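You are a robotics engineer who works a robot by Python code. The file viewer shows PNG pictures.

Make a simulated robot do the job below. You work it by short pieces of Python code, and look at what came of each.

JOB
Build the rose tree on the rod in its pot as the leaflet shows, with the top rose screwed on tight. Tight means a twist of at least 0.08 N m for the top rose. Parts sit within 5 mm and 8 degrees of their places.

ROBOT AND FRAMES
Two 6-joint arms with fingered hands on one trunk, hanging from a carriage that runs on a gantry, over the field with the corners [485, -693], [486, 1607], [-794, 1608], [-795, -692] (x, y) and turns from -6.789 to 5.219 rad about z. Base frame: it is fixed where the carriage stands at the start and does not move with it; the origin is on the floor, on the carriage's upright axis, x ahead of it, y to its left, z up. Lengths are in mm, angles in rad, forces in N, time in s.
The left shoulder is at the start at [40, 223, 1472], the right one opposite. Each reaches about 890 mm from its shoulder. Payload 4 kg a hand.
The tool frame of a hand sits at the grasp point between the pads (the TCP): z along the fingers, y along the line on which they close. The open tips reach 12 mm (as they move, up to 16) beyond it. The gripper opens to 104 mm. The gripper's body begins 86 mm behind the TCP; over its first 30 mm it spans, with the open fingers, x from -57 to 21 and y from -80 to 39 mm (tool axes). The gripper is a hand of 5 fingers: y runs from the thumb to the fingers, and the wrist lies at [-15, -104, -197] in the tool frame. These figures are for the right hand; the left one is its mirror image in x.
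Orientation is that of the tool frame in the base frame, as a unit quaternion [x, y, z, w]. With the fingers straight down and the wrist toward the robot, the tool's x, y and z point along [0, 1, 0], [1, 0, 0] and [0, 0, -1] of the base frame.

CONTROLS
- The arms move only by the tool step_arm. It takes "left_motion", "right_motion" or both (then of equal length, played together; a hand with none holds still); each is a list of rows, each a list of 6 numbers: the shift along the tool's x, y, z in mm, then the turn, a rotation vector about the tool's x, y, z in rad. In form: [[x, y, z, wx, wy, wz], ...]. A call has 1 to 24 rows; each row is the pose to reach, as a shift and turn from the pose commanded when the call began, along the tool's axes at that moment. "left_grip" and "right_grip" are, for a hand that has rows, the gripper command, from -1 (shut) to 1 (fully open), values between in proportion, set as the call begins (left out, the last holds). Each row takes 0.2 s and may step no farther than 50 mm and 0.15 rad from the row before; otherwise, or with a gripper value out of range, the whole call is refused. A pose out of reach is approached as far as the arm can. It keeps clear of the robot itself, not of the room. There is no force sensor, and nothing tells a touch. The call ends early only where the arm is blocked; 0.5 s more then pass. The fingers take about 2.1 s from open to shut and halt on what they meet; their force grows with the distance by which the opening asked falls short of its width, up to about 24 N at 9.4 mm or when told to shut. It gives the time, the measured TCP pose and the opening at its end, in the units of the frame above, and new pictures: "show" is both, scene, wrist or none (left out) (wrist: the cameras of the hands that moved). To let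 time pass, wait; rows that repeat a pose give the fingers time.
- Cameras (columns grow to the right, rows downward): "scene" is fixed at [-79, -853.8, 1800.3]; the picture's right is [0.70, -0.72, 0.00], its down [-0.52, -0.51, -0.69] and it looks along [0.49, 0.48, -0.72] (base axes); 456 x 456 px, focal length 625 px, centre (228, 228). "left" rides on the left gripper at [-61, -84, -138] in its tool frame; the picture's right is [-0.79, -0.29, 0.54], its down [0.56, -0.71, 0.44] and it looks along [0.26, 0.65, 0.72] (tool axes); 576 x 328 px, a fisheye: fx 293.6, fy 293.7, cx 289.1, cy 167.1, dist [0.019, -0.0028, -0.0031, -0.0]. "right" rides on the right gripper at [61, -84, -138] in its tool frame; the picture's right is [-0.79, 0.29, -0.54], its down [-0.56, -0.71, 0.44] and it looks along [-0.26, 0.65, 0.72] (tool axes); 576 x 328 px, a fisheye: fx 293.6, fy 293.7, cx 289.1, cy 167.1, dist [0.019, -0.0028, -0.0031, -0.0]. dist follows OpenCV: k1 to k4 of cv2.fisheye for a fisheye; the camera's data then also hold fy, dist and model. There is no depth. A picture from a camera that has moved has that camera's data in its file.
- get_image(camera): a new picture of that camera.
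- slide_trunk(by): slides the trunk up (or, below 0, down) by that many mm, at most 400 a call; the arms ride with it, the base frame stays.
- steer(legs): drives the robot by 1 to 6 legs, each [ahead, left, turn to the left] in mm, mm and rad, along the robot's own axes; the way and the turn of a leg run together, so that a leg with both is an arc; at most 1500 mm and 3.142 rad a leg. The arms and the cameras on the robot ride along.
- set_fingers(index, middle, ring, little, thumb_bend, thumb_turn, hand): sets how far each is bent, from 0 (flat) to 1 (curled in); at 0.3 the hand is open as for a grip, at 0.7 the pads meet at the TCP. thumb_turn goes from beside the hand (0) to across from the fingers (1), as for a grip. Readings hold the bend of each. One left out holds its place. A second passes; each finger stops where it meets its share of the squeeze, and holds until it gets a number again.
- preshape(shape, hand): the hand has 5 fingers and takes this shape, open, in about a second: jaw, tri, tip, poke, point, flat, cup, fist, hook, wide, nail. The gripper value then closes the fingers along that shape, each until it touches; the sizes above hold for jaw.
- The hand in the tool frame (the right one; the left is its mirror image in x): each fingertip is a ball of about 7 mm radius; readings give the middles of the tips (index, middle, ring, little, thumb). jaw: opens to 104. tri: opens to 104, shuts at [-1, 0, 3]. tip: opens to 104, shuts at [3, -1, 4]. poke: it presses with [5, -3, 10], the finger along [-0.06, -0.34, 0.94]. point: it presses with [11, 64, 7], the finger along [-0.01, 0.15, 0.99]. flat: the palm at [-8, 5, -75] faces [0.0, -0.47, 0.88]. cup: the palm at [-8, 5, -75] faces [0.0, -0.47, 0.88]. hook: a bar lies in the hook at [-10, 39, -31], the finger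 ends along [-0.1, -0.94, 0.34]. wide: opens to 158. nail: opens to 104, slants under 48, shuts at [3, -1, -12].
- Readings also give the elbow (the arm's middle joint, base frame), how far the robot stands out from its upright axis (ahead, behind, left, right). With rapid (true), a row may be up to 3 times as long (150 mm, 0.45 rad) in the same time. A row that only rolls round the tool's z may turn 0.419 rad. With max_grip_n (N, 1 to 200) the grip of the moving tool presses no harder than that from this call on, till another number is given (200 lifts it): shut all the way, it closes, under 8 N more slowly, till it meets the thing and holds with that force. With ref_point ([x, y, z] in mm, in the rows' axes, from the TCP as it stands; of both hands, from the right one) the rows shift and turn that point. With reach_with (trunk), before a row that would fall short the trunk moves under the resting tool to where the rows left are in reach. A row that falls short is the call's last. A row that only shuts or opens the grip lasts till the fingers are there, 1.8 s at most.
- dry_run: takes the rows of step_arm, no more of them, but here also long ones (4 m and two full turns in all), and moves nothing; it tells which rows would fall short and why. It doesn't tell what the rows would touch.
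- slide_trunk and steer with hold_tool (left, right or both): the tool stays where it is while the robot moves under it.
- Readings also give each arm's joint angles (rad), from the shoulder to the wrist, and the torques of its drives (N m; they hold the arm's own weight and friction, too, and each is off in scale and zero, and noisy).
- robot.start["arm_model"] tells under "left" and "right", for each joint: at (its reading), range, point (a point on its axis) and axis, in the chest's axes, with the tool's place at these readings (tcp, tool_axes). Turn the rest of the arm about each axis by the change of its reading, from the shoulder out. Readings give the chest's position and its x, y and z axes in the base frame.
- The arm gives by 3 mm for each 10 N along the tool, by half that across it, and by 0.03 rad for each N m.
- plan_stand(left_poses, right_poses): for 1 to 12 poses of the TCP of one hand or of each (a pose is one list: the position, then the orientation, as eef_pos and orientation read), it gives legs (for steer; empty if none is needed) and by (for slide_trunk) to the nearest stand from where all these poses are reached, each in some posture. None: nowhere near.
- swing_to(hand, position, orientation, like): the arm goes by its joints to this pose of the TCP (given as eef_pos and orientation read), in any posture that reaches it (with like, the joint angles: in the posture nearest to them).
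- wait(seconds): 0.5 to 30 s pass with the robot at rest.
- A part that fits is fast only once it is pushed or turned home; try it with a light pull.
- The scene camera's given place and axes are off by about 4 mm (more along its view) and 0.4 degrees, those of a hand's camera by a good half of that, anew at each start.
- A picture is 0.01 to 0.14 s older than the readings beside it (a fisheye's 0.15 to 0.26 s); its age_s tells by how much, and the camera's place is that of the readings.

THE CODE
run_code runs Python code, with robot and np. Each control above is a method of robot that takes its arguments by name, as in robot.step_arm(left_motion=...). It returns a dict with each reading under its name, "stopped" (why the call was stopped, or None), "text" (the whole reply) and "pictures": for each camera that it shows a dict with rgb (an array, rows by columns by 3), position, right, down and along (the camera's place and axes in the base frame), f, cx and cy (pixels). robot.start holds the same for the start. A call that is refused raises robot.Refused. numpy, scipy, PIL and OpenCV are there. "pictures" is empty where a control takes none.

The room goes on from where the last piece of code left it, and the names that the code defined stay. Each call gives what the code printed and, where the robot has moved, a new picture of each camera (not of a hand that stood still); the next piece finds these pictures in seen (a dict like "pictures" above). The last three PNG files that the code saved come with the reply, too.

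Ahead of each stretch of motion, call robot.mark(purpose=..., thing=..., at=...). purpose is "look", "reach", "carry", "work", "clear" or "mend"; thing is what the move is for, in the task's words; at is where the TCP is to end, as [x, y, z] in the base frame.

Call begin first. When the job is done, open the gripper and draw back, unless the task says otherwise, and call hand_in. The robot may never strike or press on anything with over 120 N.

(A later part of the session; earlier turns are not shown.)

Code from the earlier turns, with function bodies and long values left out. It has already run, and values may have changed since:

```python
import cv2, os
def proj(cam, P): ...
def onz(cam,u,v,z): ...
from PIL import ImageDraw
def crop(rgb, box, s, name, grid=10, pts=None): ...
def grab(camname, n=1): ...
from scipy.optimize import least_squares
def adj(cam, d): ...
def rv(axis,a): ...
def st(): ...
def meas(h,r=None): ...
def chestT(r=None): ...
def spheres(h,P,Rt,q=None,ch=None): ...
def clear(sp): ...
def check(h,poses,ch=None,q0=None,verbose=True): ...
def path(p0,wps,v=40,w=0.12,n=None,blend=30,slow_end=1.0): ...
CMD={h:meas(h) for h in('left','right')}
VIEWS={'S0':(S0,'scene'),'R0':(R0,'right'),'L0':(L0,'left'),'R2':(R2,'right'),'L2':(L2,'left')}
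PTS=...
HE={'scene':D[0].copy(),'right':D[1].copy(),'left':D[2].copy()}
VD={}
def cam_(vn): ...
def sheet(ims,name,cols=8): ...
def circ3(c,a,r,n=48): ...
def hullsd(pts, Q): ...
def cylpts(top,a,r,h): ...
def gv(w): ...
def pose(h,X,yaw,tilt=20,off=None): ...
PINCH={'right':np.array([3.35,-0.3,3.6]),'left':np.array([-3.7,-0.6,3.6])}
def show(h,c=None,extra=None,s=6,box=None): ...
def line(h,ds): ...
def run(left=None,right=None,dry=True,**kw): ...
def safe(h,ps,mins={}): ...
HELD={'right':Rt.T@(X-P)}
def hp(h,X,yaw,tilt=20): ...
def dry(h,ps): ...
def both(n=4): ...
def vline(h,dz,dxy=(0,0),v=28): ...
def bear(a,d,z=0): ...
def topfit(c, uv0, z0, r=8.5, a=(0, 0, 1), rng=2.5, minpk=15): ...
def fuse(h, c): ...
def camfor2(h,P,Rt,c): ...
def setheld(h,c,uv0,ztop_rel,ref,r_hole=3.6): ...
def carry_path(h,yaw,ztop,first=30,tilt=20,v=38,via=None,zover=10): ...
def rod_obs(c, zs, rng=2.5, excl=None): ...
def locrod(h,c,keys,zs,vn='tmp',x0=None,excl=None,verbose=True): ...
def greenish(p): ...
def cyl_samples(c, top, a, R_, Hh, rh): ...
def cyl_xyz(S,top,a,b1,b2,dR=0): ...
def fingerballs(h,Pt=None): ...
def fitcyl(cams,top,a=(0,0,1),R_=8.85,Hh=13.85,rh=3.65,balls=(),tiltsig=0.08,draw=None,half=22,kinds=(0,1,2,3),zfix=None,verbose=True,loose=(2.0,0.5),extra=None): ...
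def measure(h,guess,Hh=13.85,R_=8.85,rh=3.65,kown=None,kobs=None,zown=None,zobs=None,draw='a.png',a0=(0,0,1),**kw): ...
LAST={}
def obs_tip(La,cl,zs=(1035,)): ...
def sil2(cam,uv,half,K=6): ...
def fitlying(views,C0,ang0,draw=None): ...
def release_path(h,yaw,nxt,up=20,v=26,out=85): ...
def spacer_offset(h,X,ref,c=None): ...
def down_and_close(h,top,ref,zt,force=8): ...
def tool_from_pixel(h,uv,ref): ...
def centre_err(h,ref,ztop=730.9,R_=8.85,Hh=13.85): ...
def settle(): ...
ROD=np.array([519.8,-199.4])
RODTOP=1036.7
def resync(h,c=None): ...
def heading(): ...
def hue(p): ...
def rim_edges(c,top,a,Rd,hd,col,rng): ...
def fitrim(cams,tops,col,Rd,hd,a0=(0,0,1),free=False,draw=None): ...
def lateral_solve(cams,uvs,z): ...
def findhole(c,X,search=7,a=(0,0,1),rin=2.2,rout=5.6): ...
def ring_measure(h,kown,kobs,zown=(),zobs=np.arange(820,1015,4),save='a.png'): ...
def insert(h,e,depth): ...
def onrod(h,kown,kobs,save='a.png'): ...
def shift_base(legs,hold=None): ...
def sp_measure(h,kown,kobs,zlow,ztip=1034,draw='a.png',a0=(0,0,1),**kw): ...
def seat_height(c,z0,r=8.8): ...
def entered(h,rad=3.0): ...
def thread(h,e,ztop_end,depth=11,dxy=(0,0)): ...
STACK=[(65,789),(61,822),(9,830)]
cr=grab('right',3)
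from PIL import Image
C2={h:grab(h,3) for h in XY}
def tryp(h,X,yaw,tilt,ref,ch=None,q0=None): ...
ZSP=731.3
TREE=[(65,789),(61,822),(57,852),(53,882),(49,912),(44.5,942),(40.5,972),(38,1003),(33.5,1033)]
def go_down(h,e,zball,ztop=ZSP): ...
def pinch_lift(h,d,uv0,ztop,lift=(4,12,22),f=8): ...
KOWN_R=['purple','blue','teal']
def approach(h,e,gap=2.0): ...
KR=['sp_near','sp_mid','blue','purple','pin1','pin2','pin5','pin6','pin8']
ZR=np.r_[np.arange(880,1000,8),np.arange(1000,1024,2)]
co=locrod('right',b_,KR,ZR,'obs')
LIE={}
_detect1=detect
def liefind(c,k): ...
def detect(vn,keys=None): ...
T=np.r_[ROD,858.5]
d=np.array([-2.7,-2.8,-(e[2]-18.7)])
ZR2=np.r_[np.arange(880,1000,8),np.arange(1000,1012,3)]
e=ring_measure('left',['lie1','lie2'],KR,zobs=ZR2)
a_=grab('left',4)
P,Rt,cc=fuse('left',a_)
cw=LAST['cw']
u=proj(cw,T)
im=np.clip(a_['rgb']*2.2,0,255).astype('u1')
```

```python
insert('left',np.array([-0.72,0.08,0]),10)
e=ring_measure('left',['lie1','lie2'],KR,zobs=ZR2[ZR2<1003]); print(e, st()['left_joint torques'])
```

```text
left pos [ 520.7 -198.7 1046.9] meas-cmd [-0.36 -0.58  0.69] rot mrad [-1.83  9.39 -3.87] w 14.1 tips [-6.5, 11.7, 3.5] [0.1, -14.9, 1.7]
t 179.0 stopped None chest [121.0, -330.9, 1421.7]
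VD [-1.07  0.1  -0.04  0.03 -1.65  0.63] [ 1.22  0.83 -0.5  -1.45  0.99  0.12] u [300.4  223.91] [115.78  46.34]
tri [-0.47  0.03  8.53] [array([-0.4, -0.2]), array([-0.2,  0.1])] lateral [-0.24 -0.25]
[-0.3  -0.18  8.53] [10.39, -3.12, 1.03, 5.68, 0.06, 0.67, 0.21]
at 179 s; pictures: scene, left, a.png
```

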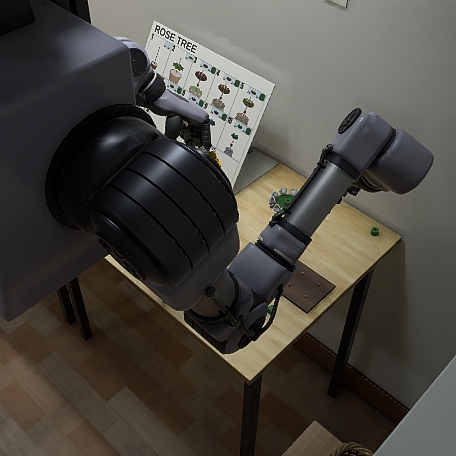

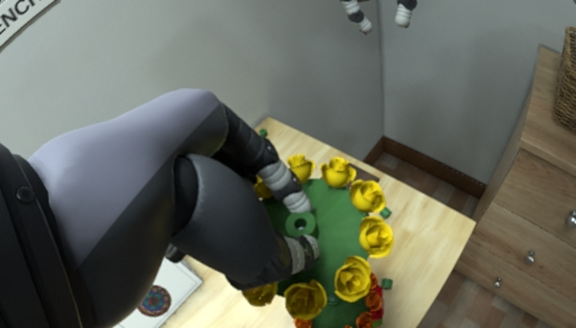

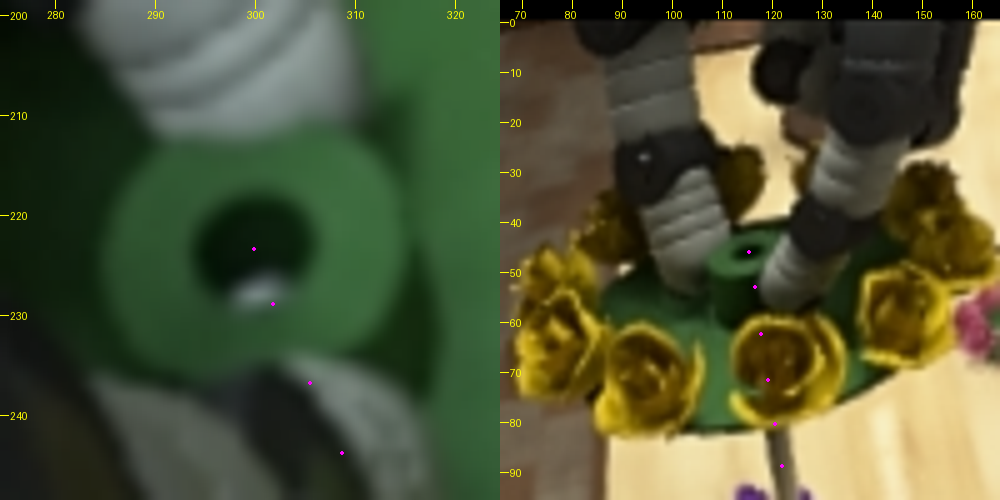

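```python
ps=vline('left',877.5-(RODTOP+e[2]),(0,0),v=32); safe('left',ps,dict(rod=8))
r=run(left=ps)
robot.mark(purpose='clear',thing='yellow rose ring',at=[560,-125,905])
r=run(left=line('left',[[0,0,0]]*2),left_grip=gv(25)); settle()
def seatcheck(h,z0,kobs):
    o='left' if h=='right' else 'right'
    c=grab(h,3); P,Rt,cc=fuse(h,c); print('pinch',P+Rt@PINCH[h],'own',seat_height(cc,z0),st()[h+'_gripper_width'])
    b_=grab(o,4); co=locrod(o,b_,kobs,np.arange(z0+40,1030,5),'obs',verbose=False); print('obs',seat_height(co,z0))
    u=proj(co,np.r_[ROD,z0]); sheet([show(h,c,None,s=4),crop(b_['rgb'],(u[0]-45,u[1]-40,u[0]+45,u[1]+50),7,None,10,proj(co,circ3(np.r_[ROD,z0],[0,0,1],9,24))-.5)],'a.png')
seatcheck('left',874.5,KR)
```

```text
left n 7 ikerr 0.0 margin 0.26 dq 0.09 {'rod': 12, 'stack': 38, 'table': 173, 'leaflet': 254, 'wall': 356} q [-0.1  -0.07  1.82  0.53 -1.31 -0.46]
left pos [ 517.7 -198.4  880.3] meas-cmd [-3.36 -0.28  1.83] rot mrad [-1.83  9.39 -3.87] w 11.8 tips [-6.2, 11.4, 4.2] [0.9, -13.7, 2.0]
t 181.3 stopped None chest [121.1, -330.8, 1421.8]
left pos [ 518.5 -198.3  878.7] meas-cmd [-2.56 -0.18  0.23] rot mrad [-1.83  9.39 -3.87] w 24.8 tips [-7.2, 18.9, 5.8] [0.2, -21.4, 3.1]
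t 182.9 stopped None chest [120.9, -330.9, 1421.7]
pinch [ 516.72 -201.38  876.72] own (np.float32(37.03623), np.float64(872.75)) 24.8
obs (np.float32(44.210964), np.float64(873.75))
at 183 s; pictures: scene, left, a.png
```

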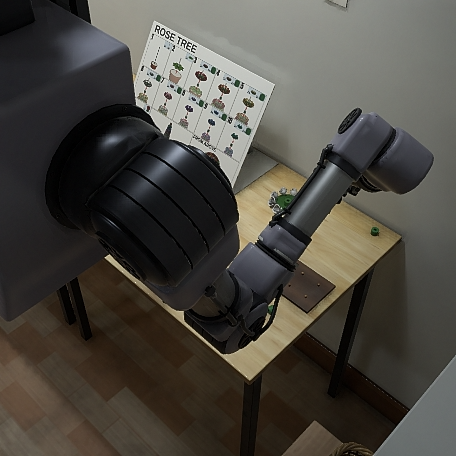

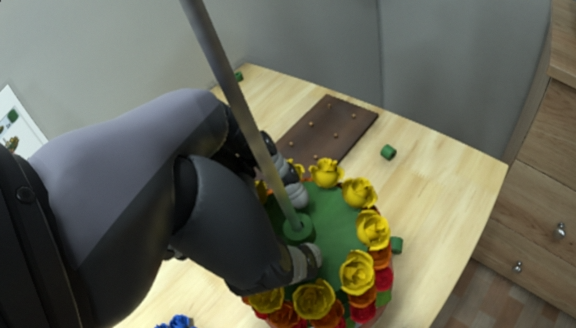

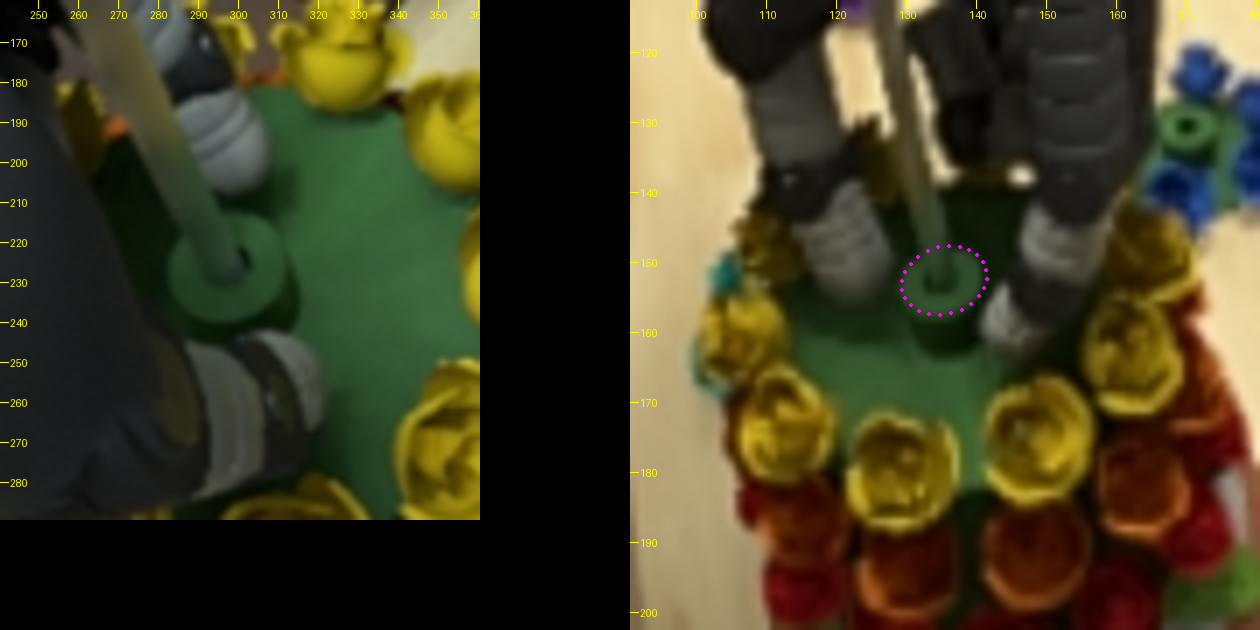

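```python
b_=grab('right',4); co=locrod('right',b_,KR,np.arange(920,1030,5),'obs',verbose=False)
crop(b_['rgb'],(195,175,295,265),10,None,10).save('a.png')
print({k:PTS[k].round(1) for k in PTS if k.startswith('pin')},PTS['sp_mid'])
for z in(717.3,724,729): print(z,onz(co,255.5,203.5,z),onz(co,206.5,215,z))
```

```text
{'pin1': array([ 681.5, -279. ,  731.5]), 'pin2': array([ 681.8, -324. ,  731.5]), 'pink': array([654.4, 247.1, 733.4]), 'pin3': array([ 682.4, -368.6,  731.5]), 'pin4': array([ 682. , -413.8,  731.5]), 'pin5': array([ 636.7, -278.9,  731.5]), 'pin6': array([ 636.4, -324.1,  731.5]), 'pin7': array([ 636.6, -368.8,  731.6]), 'pin8': array([ 636.8, -414.2,  731.5])} [ 735.96 -245.96  731.36]
717.3 [ 711.76 -251.84  717.3 ] [ 614.71 -245.42  717.3 ]
724 [ 709.27 -255.07  724.  ] [ 613.56 -248.74  724.  ]
729 [ 707.4  -257.48  729.  ] [ 612.69 -251.22  729.  ]
at 183 s; pictures: a.png
```

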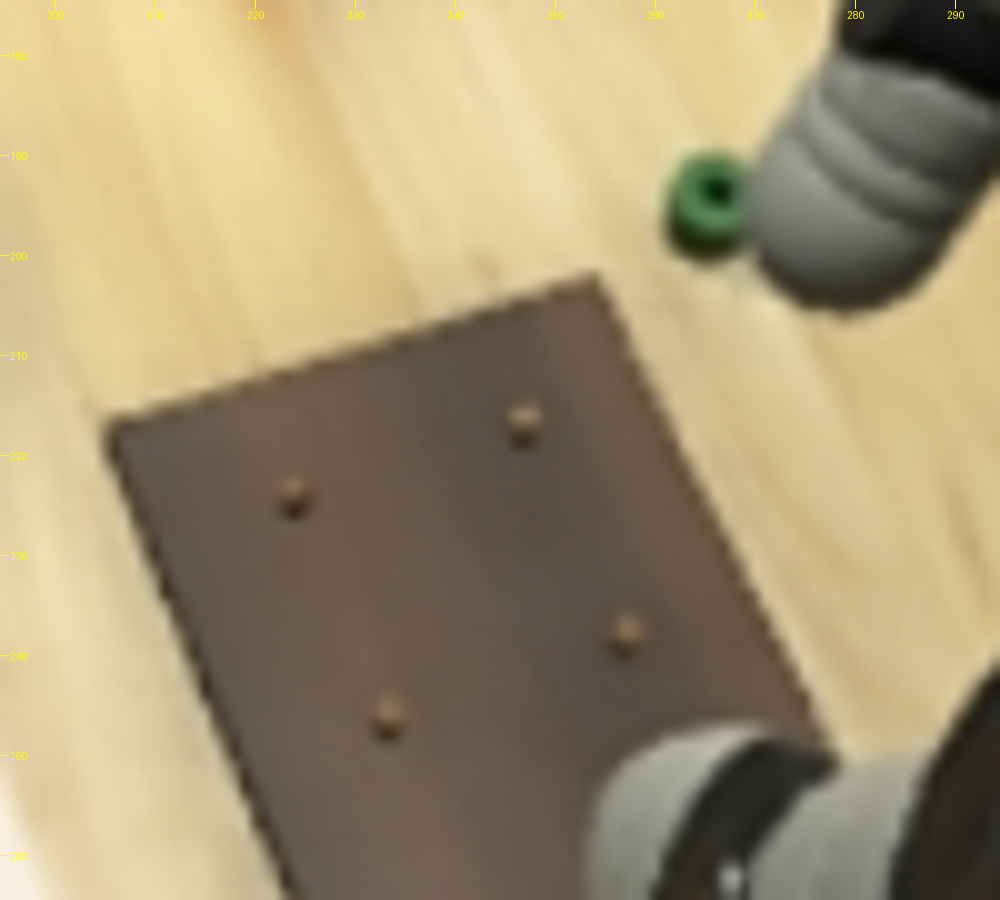

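```python
STACK[:]=TREE[:4]
ch=chestT(); Xm=PTS['sp_mid']
def ride(h,t,d,q,ch=None,R_=0):
    ch=ch or chestT(); w={}
    for s_ in np.linspace(0,1,11):
        dd=np.r_[d,0]*s_; sp=spheres(h,t[0]+dd,t[1],q,(ch[0]+dd,ch[1]))
        if R_: sp=np.r_[sp,[np.r_[t[0]+dd+t[1]@HELD[h]-[0,0,6],R_]]]
        for k,v in clear(sp).items(): w[k]=min(w.get(k,1e9),round(v))
    return w
for tgt in([250,-71],[250,-50],[270,-40]):
    d=np.array(tgt)-ch[0][:2]
    t=tryp('right',np.r_[Xm[:2],730.5],-25,20,PINCH['right'],(ch[0]+np.r_[d,0],ch[1]),np.array([0,0,1.4,0,-.5,.5])); print(tgt,t[0].round(1),t[1].round(2),{k:round(v) for k,v in t[2].items()},t[3])
    pre=pose('right',np.r_[Xm[:2]-d,860],-25); pR=path(CMD['right'],[pre],v=42); e_,m_,w_,q=check('right',pR); print(dry('right',pR),ride('right',pre,d,q))
    print(dry('right',path(CMD['right'],[pose('right',np.r_[Xm[:2]-d,730],-25)],v=42)))
```

```text
[250, -71] 0.0 0.26 {'rod': 17, 'stack': 15, 'table': 28, 'leaflet': 163, 'wall': 172} [ 0.07 -0.14  0.96 -0.37 -0.33  0.82]
right n 12 ikerr 0.0 margin 0.19 dq 0.14 {'rod': 226, 'stack': 225, 'table': 157, 'leaflet': 432, 'wall': 274} q [-0.06 -0.21  1.6  -0.22 -0.81  0.55]
right hand would fall short: row 11, 12 (row 11: the arm would meet the robot's body; short by 3.0 mm and 0.017 rad; the last pose is in reach with the trunk moved by 50.0 mm; with reach_with the robot looks for a place from which {'rod': 15, 'stack': 109, 'table': 157, 'leaflet': 185, 'wall': 172}
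every row is in reach
[250, -50] 0.0 0.3 {'rod': 13, 'stack': 15, 'table': 28, 'leaflet': 163, 'wall': 172} [ 0.07 -0.1   0.99 -0.26 -0.34  0.74]
right n 12 ikerr 0.0 margin 0.19 dq 0.13 {'rod': 227, 'stack': 243, 'table': 157, 'leaflet': 433, 'wall': 274} q [-0.06 -0.15  1.61 -0.16 -0.82  0.55]
every row is in reach {'rod': 15, 'stack': 110, 'table': 157, 'leaflet': 185, 'wall': 172}
every row is in reach
[270, -40] 0.0 0.31 {'rod': 11, 'stack': 14, 'table': 28, 'leaflet': 163, 'wall': 172} [ 0.   -0.09  1.07 -0.21 -0.36  0.69]
right n 12 ikerr 0.0 margin 0.19 dq 0.13 {'rod': 227, 'stack': 249, 'table': 157, 'leaflet': 434, 'wall': 275} q [-0.12 -0.13  1.67 -0.13 -0.83  0.54]
every row is in reach {'rod': 14, 'stack': 109, 'table': 157, 'leaflet': 185, 'wall': 172}
every row is in reach
at 183 s; pictures: scene
```

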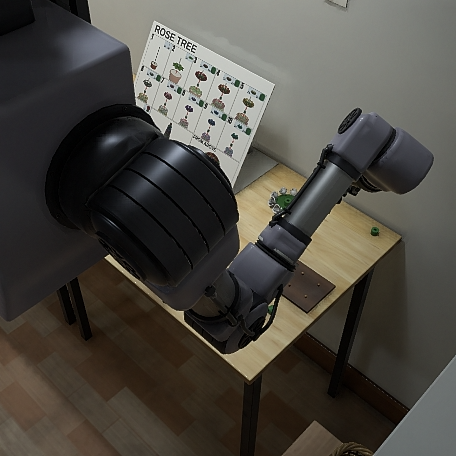

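```python
for tgt in([290,-71],[310,-71],[330,-71]):
    d=np.array(tgt)-ch[0][:2]
    t=tryp('right',np.r_[Xm[:2],730.5],55,20,PINCH['right'],(ch[0]+np.r_[d,0],ch[1]),np.array([0,0,1.4,0.8,-.9,-.5])); print(tgt,t[0].round(1),t[1].round(2),{k:round(v) for k,v in t[2].items()},t[3])
    pre=pose('right',np.r_[Xm[:2]-d,830],55); pR=path(CMD['right'],[pre],v=42); e_,m_,w_,q=check('right',pR); print(dry('right',pR),ride('right',pre,d,q))
tL=pose('left',[575,-110,1045],-45); pL=release_path('left',-30,[tL],up=28,v=34,out=85); e_,m_,w_,q=check('left',pL); print(len(pL),dry('left',pL),ride('left',tL,d,q))
```

```text
[290, -71] 0.0 0.47 {'rod': 97, 'stack': 119, 'table': 28, 'leaflet': 133, 'wall': 123} [ 0.51  0.07  0.51  0.9  -1.1  -1.33]
right n 8 ikerr 0.0 margin 0.18 dq 0.12 {'rod': 224, 'stack': 213, 'table': 127, 'leaflet': 433, 'wall': 274} q [ 0.24  0.09  1.29  0.8  -1.43 -0.93]
every row is in reach {'rod': 91, 'stack': 144, 'table': 127, 'leaflet': 146, 'wall': 123}
[310, -71] 0.0 0.48 {'rod': 85, 'stack': 119, 'table': 28, 'leaflet': 133, 'wall': 123} [ 0.37  0.07  0.76  0.87 -1.16 -1.24]
right n 8 ikerr 0.0 margin 0.18 dq 0.10 {'rod': 223, 'stack': 210, 'table': 127, 'leaflet': 433, 'wall': 275} q [ 0.18  0.09  1.38  0.81 -1.45 -0.91]
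every row is in reach {'rod': 91, 'stack': 138, 'table': 127, 'leaflet': 146, 'wall': 123}
[330, -71] 0.0 0.48 {'rod': 82, 'stack': 119, 'table': 28, 'leaflet': 133, 'wall': 123} [ 0.27  0.08  0.9   0.86 -1.19 -1.2 ]
right n 8 ikerr 0.0 margin 0.17 dq 0.09 {'rod': 223, 'stack': 207, 'table': 127, 'leaflet': 434, 'wall': 277} q [ 0.11  0.1   1.46  0.81 -1.45 -0.9 ]
every row is in reach {'rod': 92, 'stack': 132, 'table': 127, 'leaflet': 146, 'wall': 123}
left n 9 ikerr 0.0 margin 0.29 dq 0.09 {'rod': 14, 'stack': 25, 'table': 188, 'leaflet': 227, 'wall': 289} q [ 0.22  0.33  1.95  1.02 -1.72 -0.29]
9 every row is in reach {'rod': 99, 'stack': 190, 'table': 342, 'leaflet': 107, 'wall': 80}
at 183 s; pictures: scene
```

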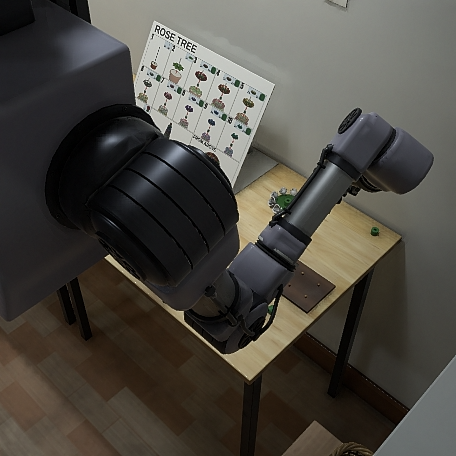

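```python
d=np.array([320,-71])-ch[0][:2]
pre=pose('right',np.r_[Xm[:2]-d,830],55); pR=path(CMD['right'],[pre],n=len(pL))
r=run(left=pL,right=pR)
robot.mark(purpose='reach',thing='spacer 4',at=[736,-246,731])
shift_base([[d[0],d[1],0]])
c=grab('right',3); P,Rt,cc=fuse('right',c); u=findhole(cc,Xm); print(onz(cc,*u,ZSP),P+Rt@PINCH['right'])
```

```text
left pos [ 578.  -108.5 1045.5] meas-cmd [-0.23 -0.61 -1.69] rot mrad [ 1.7   8.64 -0.39] w 24.8 tips [-7.2, 18.9, 5.8] [0.2, -21.4, 3.1]
right pos [ 538.6 -509.4  831.7] meas-cmd [-1.8  -2.02 -0.49] rot mrad [-1.1   0.87  6.8 ] w 30.7 tips [7.6, 20.9, 3.5] [0.0, -22.2, 3.2]
t 185.8 stopped None chest [120.9, -331.0, 1421.7]
steer None [319.3, -73.5, 1422.1] 0.004 []
left pos [ 776.8  150.1 1046.5] meas-cmd [-0.45 -1.13  0.18] rot mrad [-1.44  7.71  1.65] w 24.8 tips [-7.2, 18.9, 5.8] [0.2, -21.4, 3.1]
right pos [ 739.8 -248.9  831.4] meas-cmd [-0.72  0.56  0.07] rot mrad [-0.51  2.75  3.9 ] w 30.7 tips [7.6, 20.9, 3.5] [0.0, -22.2, 3.2]
t 188.6 stopped None chest [320.6, -73.9, 1422.9]
[ 736.51 -246.45  731.3 ] [ 736.96 -247.97  829.15]
at 189 s; pictures: scene, right, left
```

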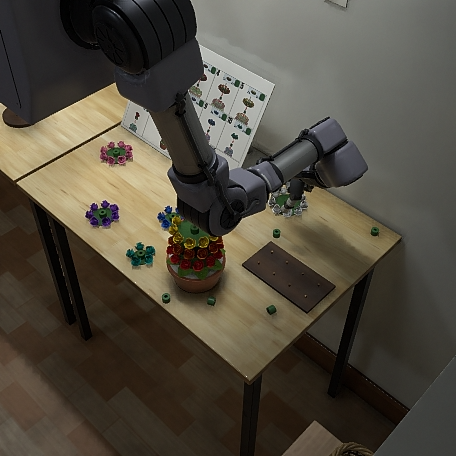

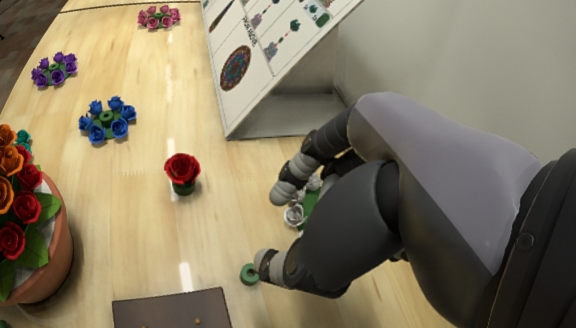

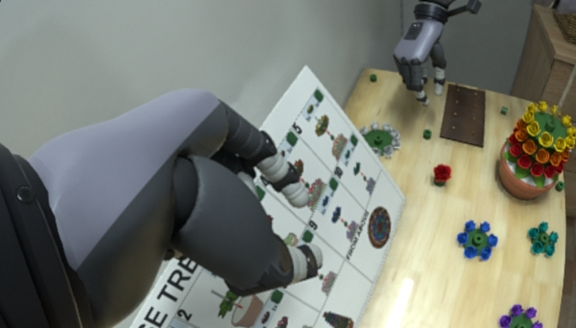

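```python
VIEWS['R30']=(c,'right'); VD['R30']=np.zeros(6); VIEWS['L30']=(grab('left',3),'left'); VD['L30']=np.zeros(6)
X=onz(cc,*u,ZSP); n=P+Rt@PINCH['right']; d=np.r_[(X-n)[:2],745-n[2]]
ps=vline('right',d[2],d[:2],v=28); safe('right',ps); r=run(right=ps); settle()
e,lat,c=centre_err('right',PINCH['right'],ZSP); VIEWS['R31']=(c,'right'); VD['R31']=np.zeros(6); im1=show('right',c,s=4)
if np.linalg.norm(e[:2])<4:
    go_down('right',e,730.0); e,lat,c=centre_err('right',PINCH['right'],ZSP)
sheet([im1,show('right',c,s=4)],'a.png')
```

```text
right n 5 ikerr 0.0 margin 0.48 dq 0.13 {'rod': 84, 'stack': 121, 'table': 42, 'leaflet': 135, 'wall': 122} q [ 0.27  0.07  0.95  0.85 -1.22 -1.16]
right pos [ 739.2 -248.2  747.6] meas-cmd [-0.87 -0.26  0.42] rot mrad [-0.51  2.75  3.9 ] w 30.7 tips [7.6, 20.9, 3.5] [0.0, -22.2, 3.2]
t 190.4 stopped None chest [320.6, -73.8, 1422.9]
pinch [ 735.48 -246.5   745.59] err [ -0.31  -0.28 -14.28] lateral 0.10 along -0.41 pix [269.81 236.4 ]
right pos [ 739.1 -249.6  732.7] meas-cmd [-0.65 -1.38  1.1 ] rot mrad [-0.51  2.75  3.9 ] w 31.0 tips [7.6, 20.9, 3.5] [0.0, -22.2, 3.2]
t 191.8 stopped None chest [320.8, -74.0, 1423.0]
pinch [ 735.22 -247.5   730.65] err [-0.19  0.91  0.65] lateral 0.67 along 0.64 pix [274.09 224.35]
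at 192 s; pictures: scene, right, a.png
```

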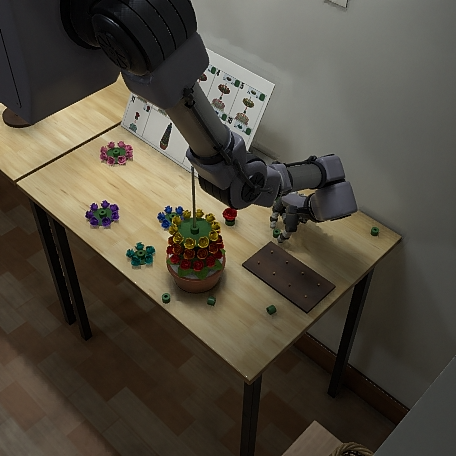

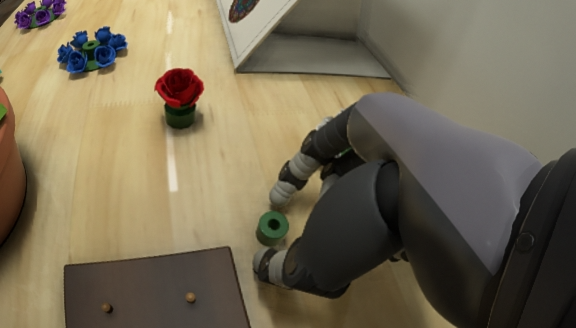

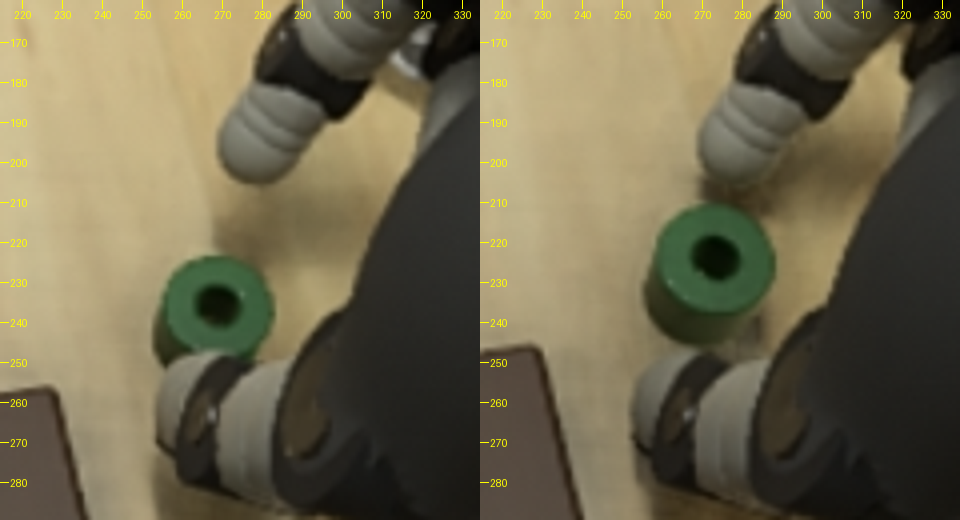

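```python
VIEWS['R32']=(c,'right'); VD['R32']=np.zeros(6)
pinch_lift('right',[-0.1,0.45,-0.5],np.array([274.3,225.3]),ZSP)
```

```text
right pos [ 738.7 -249.6  732.8] meas-cmd [-0.95 -1.83  1.7 ] rot mrad [-2.98  1.46  4.13] w 30.7 tips [7.6, 20.9, 3.5] [0.0, -22.2, 3.2]
t 192.7 stopped None chest [320.7, -73.9, 1423.0]
right pos [ 737.8 -249.8  731.4] meas-cmd [-1.85 -2.03  0.3 ] rot mrad [-3.31  1.56  2.25] w 11.2 tips [5.9, 11.6, 3.7] [0.2, -13.2, 3.3]
t 194.4 stopped None chest [320.6, -74.0, 1422.9]
closed: width 9.2 hole [275.38 225.34] [ 2.91 -0.62  2.34] ball z 730.317212603317
right pos [ 738.6 -249.   755.8] meas-cmd [-1.05 -1.23  2.7 ] rot mrad [-2.98  1.46  4.13] w 11.2 tips [5.9, 11.6, 3.7] [0.7, -14.0, 2.5]
t 196.0 stopped None chest [320.7, -73.8, 1422.9]
lifted: width 11.7 hole [274.53 224.97]
at 197 s; pictures: scene, right, a.png
```

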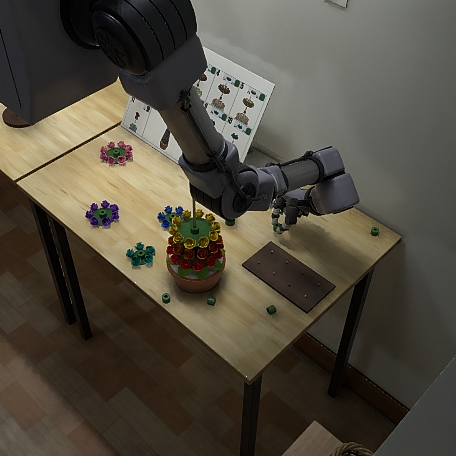

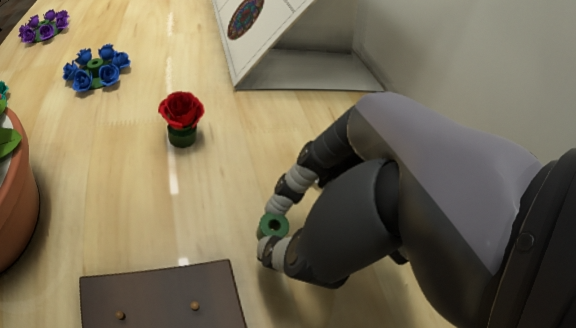

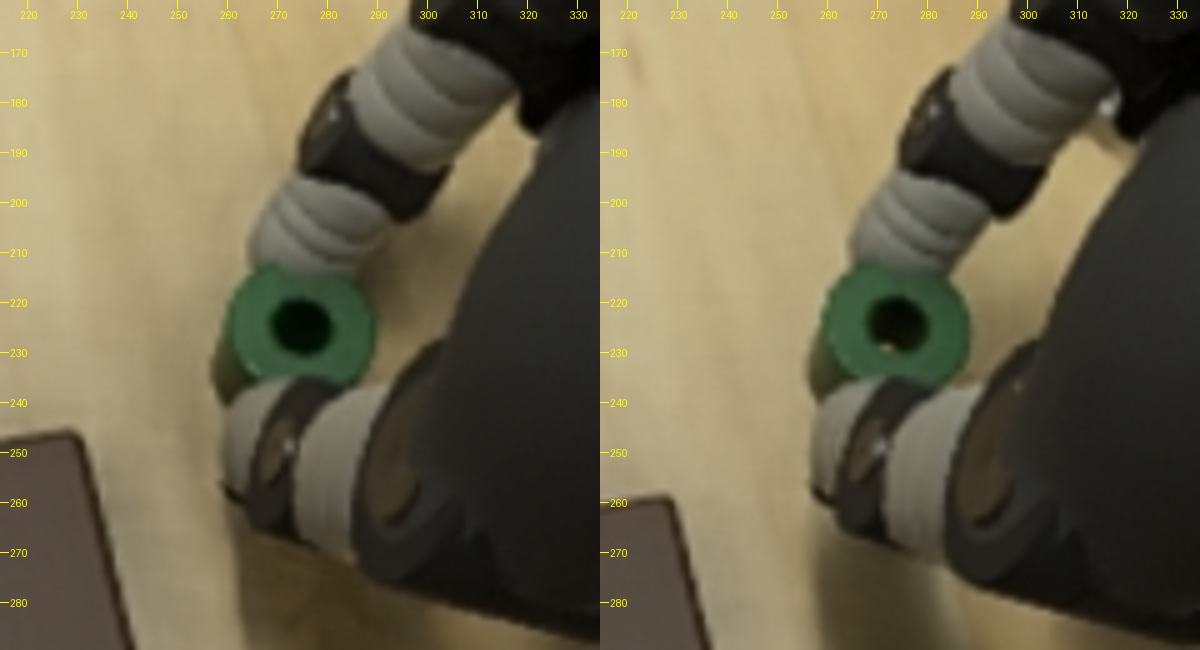

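```python
OBS_L=lambda d:pose('left',np.r_[np.array([592,25])-d,1045],-45)
def legs_to(xy,hd=0.0):
    d=np.array(xy,float)-chestT()[0][:2]; v=rv([0,0,1],-heading())@np.r_[d,0]; return d,[[float(v[0]),float(v[1]),0.0]]
d,lg=legs_to([119,-71])
robot.mark(purpose='carry',thing='spacer 4',at=[519.8,-199.4,892])
tR=hp('right',np.r_[ROD-d,1068],30); pR=path(CMD['right'],[hp('right',[733,-238,850],50),tR],v=42,blend=50); pL=path(CMD['left'],[OBS_L(d)],n=len(pR))
q=check('right',pR)[3]; print(ride('right',tR,d,q)); safe('right',pR); safe('left',pL)
r=run(left=pL,right=pR)
assert (meas('right')[0]+meas('right')[1]@HELD['right'])[2]>1062
shift_base(lg)
KO=['sp_far','sp_near','teal','blue','white','pin1','pin2','pin3','pin4','pin5','pin6','pin7','pin8']
e=sp_measure('right',KOWN_R,KO,880); print(e)
```

```text
right n 10 ikerr 0.0 margin 0.15 dq 0.22 {'rod': 67, 'stack': 123, 'table': 67, 'leaflet': 136, 'wall': 124} q [ 0.06 -0.12  2.29  0.48 -1.86 -0.17]
{'rod': 51, 'stack': 163, 'table': 315, 'leaflet': 211, 'wall': 153}
right n 10 ikerr 0.0 margin 0.15 dq 0.22 {'rod': 67, 'stack': 123, 'table': 67, 'leaflet': 136, 'wall': 124} q [ 0.06 -0.12  2.29  0.48 -1.86 -0.17]
left n 10 ikerr 0.0 margin 0.16 dq 0.06 {'rod': 252, 'stack': 282, 'table': 331, 'leaflet': 102, 'wall': 70} q [ 0.3  -0.16  1.88  0.53 -1.85 -0.41]
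left pos [ 796.4   23.4 1047. ] meas-cmd [-0.43 -0.91 -0.19] rot mrad [-0.55  9.83  1.62] w 24.8 tips [-7.2, 18.9, 5.8] [0.2, -21.4, 3.1]
right pos [ 723.5 -206.9 1070.5] meas-cmd [-0.47 -1.47  1.29] rot mrad [-1.69  0.05  1.  ] w 9.5 tips [5.9, 11.6, 3.7] [0.3, -14.5, 3.1]
t 199.0 stopped None chest [320.7, -73.9, 1422.9]
steer None [122.5, -71.0, 1422.3] 0.0027 []
left pos [ 596.9   25.  1047.4] meas-cmd [-1.16 -0.76  0.27] rot mrad [-0.54  9.83  3.02] w 24.8 tips [-7.2, 18.9, 5.8] [0.2, -21.4, 3.1]
right pos [ 526.3 -205.3 1068.9] meas-cmd [-0.24 -0.79 -0.77] rot mrad [0.29 3.46 2.75] w 9.3 tips [5.9, 11.6, 3.7] [1.2, -14.2, 2.9]
t 201.4 stopped None chest [122.2, -70.9, 1422.3]
start [ 3.53 -1.15 31.39] [array([-0.1,  0.1]), array([-0.1, -0.1])] VD [-0.78  0.22  0.09 -0.83 -0.29 -0.01] [-0.69  0.58  0.26 -1.29  0.23 -0.73]
cyl top [ 523.02 -200.69 1068.02] tilt deg [-2.98 -0.67] nuis [-0.21  0.79 -0.07 -0.05] n [45, 54] med 0.14
bottom [ 3.95 -1.12 17.34] top [ 3.22 -1.29 31.32]
[ 3.73 -1.17 17.34]
at 201 s; pictures: scene, right, left, a.png
```

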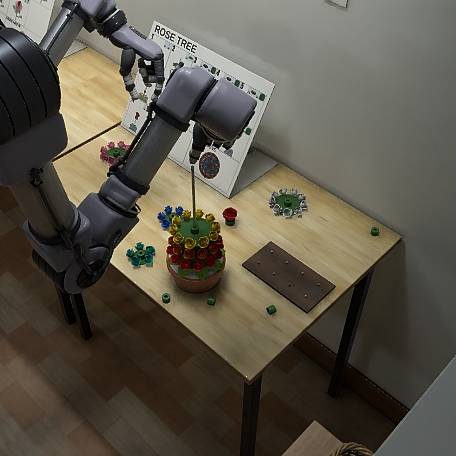

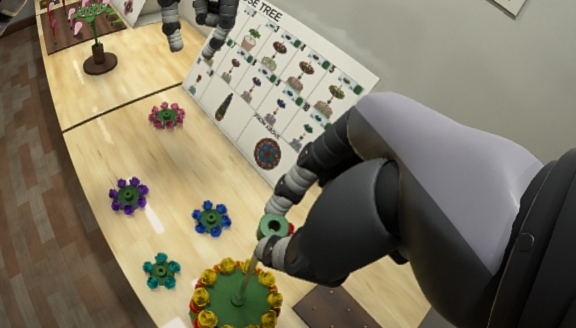

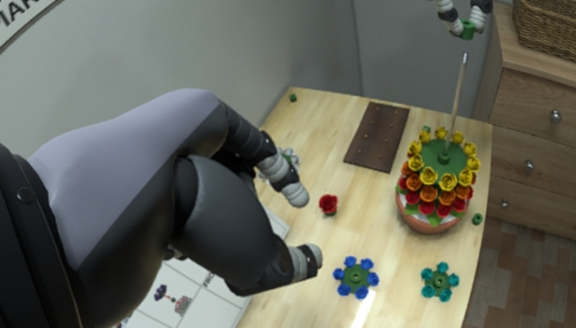

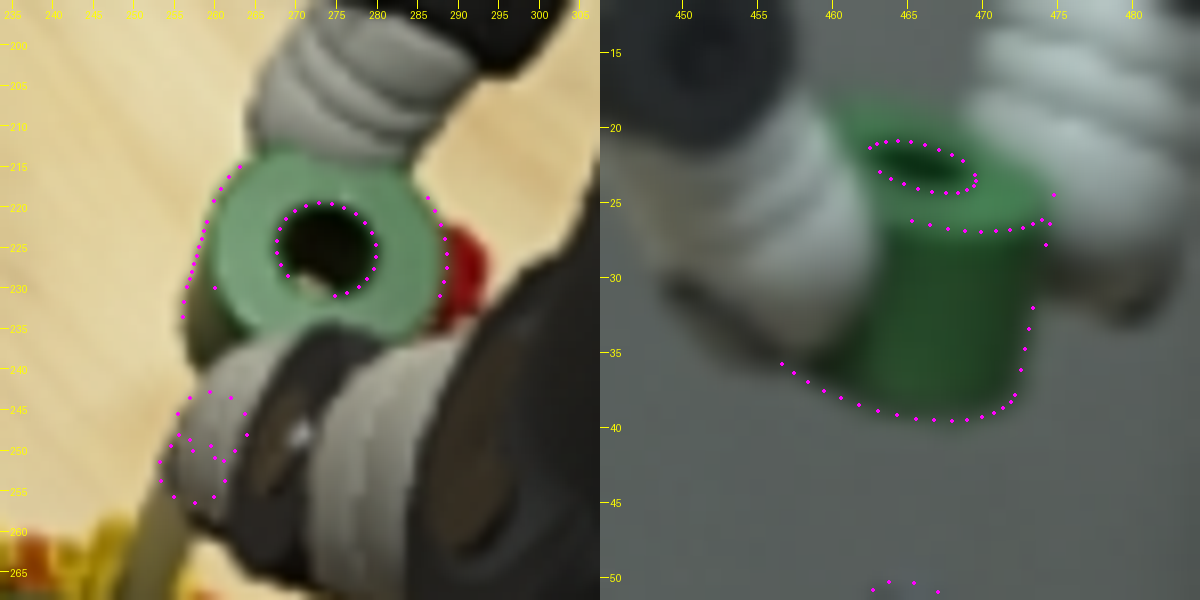

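```python
approach('right',e)
e=sp_measure('right',KOWN_R,KO,880); print(e); ok=False
if np.linalg.norm(e[:2])<1.5 and 0.5<e[2]<3.5:
    insert('right',e,10); ok,c=entered('right'); show('right',c,s=4).save('b.png'); print(ok)
```

```text
right pos [ 522.5 -202.6 1055.1] meas-cmd [-0.31  0.74  0.77] rot mrad [-3.26  0.56  5.39] w 9.3 tips [5.9, 11.6, 3.7] [1.2, -14.2, 2.9]
t 202.8 stopped None chest [122.2, -70.9, 1422.3]
start [ 0.35  0.81 16.54] [array([ 0.3, -0.1]), array([0.2, 0.1])] VD [ 0.06  0.27  0.38 -0.74  1.63 -0.57] [-0.56  0.62  0.16 -1.3  -0.37 -0.77]
cyl top [ 519.93 -198.51 1053.42] tilt deg [-2.97 -0.93] nuis [-0.62  0.53 -0.05 -0.03] n [45, 56] med 0.18
bottom [0.86 1.12 2.74] top [ 0.13  0.89 16.72]
[0.64 1.05 2.74]
right pos [ 521.5 -204.3 1044.9] meas-cmd [-0.67  0.09  0.57] rot mrad [0.29 3.46 2.75] w 9.3 tips [5.9, 11.6, 3.7] [1.2, -14.2, 2.9]
t 204.5 stopped None chest [122.2, -70.9, 1422.3]
hole pixel moved [-0.2   0.88] bright samples 19
True
at 205 s; pictures: scene, right, a.png, b.png
```

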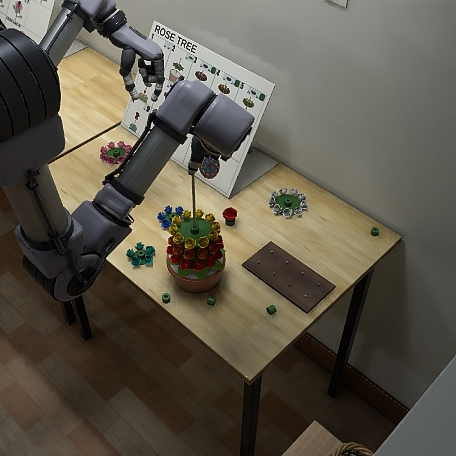

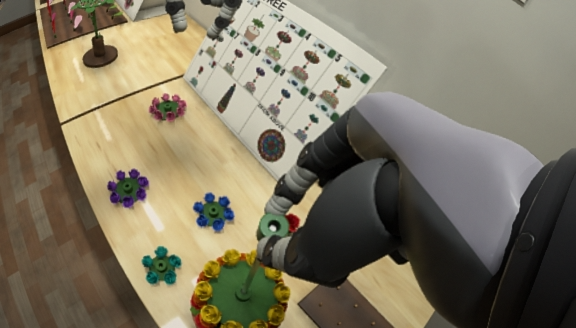

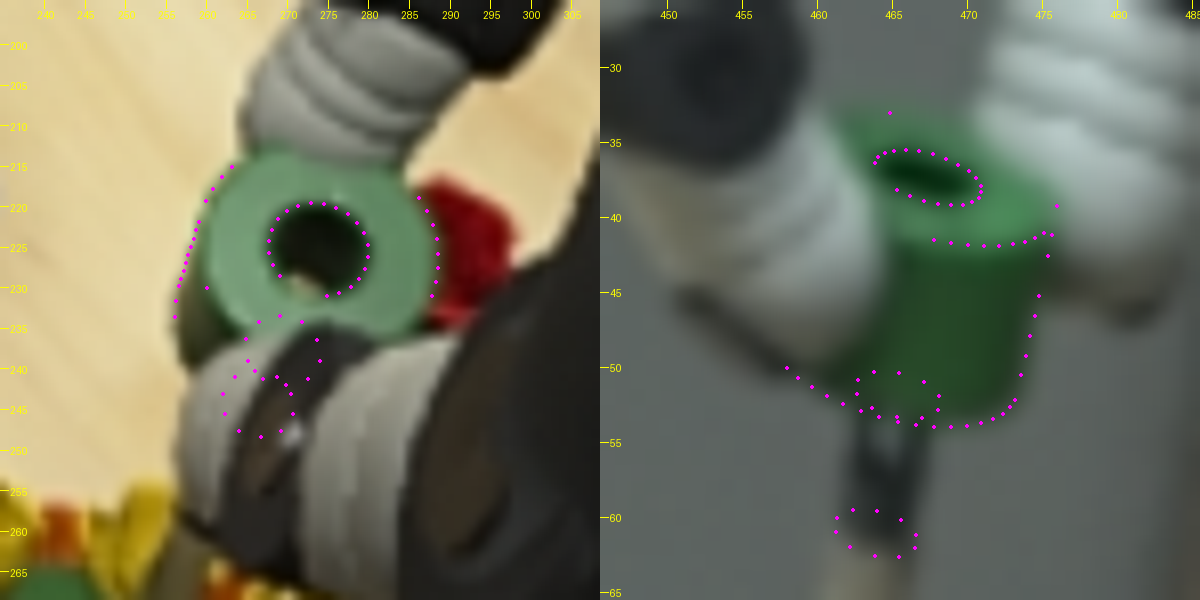

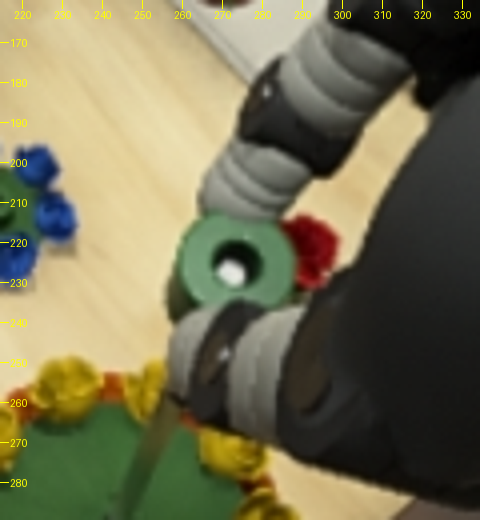

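```python
ps=vline('right',892-(RODTOP+e[2]+14-10),(-0.5,0.6),v=32); safe('right',ps,dict(rod=8))
r=run(right=ps)
robot.mark(purpose='clear',thing='spacer 4',at=[560,-270,910])
r=run(right=line('right',[[0,0,0]]*2),right_grip=gv(29)); settle()
seatcheck('right',888,KO)
```

```text
right n 7 ikerr 0.0 margin 0.26 dq 0.08 {'rod': 14, 'stack': 24, 'table': 188, 'leaflet': 284, 'wall': 355} q [-0.1  -0.07  1.87  0.53 -1.34 -0.43]
right pos [ 520.2 -203.4  893.2] meas-cmd [-1.47  0.39  0.31] rot mrad [0.59 3.29 4.45] w 10.5 tips [5.9, 11.6, 3.7] [1.2, -14.2, 2.9]
t 206.9 stopped None chest [122.2, -70.9, 1422.4]
right pos [ 520.  -203.3  893.4] meas-cmd [-1.67  0.49  0.51] rot mrad [0.29 3.46 2.75] w 26.1 tips [7.0, 19.2, 3.8] [0.2, -23.1, 3.5]
t 208.6 stopped None chest [122.1, -70.9, 1422.3]
pinch [ 518.14 -199.65  891.32] own (np.float32(67.42431), np.float64(884.75)) 26.1
obs (np.float32(35.56568), np.float64(886.75))
at 209 s; pictures: scene, right, a.png
```

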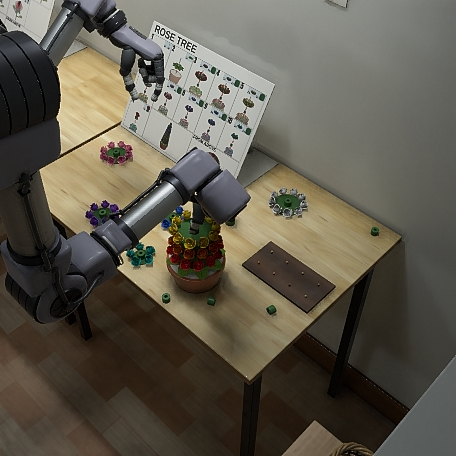

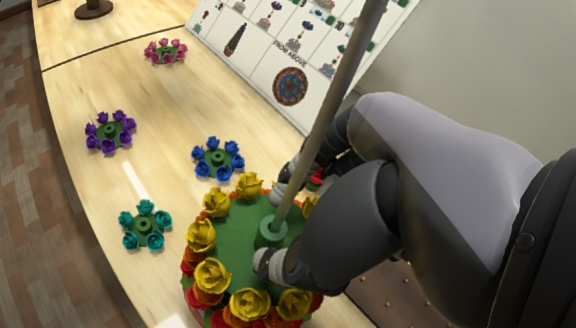

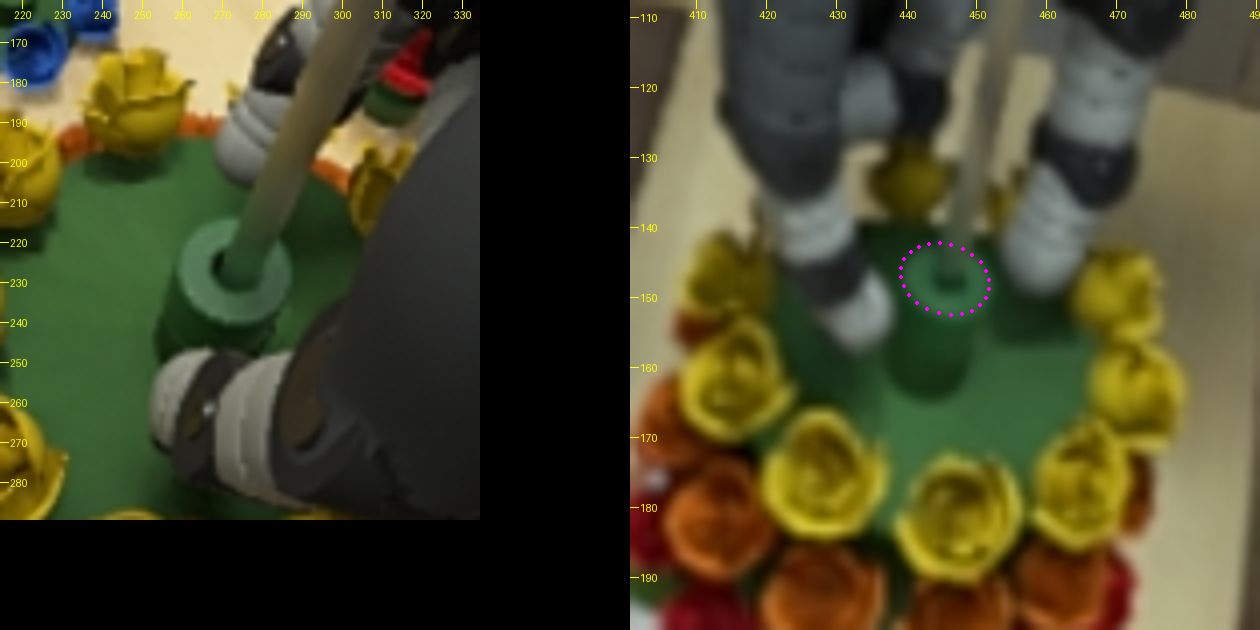

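```python
def rect(c,C,z,half=60,s=5):
    g=np.arange(-half,half,1/s); U,V=np.meshgrid(g,g)
    X=np.c_[C[0]-V.ravel(),C[1]-U.ravel(),np.full(U.size,z)]; p=proj(c,X).reshape(U.shape+(2,))
    return Image.fromarray(cv2.remap(c['rgb'],(p[...,0]-.5).astype('f4'),(p[...,1]-.5).astype('f4'),cv2.INTER_CUBIC))
def rdraw(im,C,pts,r=None,half=60,s=5,col=(255,0,255)):
    d=ImageDraw.Draw(im)
    for i,p in enumerate(pts):
        u=(half-(p[1]-C[1]))*s; v=(half-(p[0]-C[0]))*s; rr=(r if np.isscalar(r) else r[i])*s if r is not None else 1.5; d.ellipse([u-rr,v-rr,u+rr,v+rr],outline=col)
    return im
cw1=adj(cr,HE['right']); cw2=adj(C2['right'],HE['right'])
ims=[]
for c_ in(cw1,cw2):
    Cw=onz(c_,*findhole(c_,PTS['white']),733.5); print(Cw,c_['position'])
    u=proj(c_,Cw); ims.append(crop(c_['rgb'],(u[0]-62,u[1]-55,u[0]+62,u[1]+62),6,None,10))
sheet(ims,'a.png')
sheet([rdraw(rect(c_,Cw,z),Cw,[Cw]*3,[9,24,48]) for c_ in(cw1,cw2) for Cw in[onz(c_,*findhole(c_,PTS['white']),733.5)] for z in(731,)],'b.png')
```

```text
[ 832.9 -198.8  733.5] [ 737.84 -340.04 1005.35]
[ 832.74 -200.12  733.5 ] [ 737.54 -343.74  884.45]
at 209 s; pictures: a.png, b.png
```

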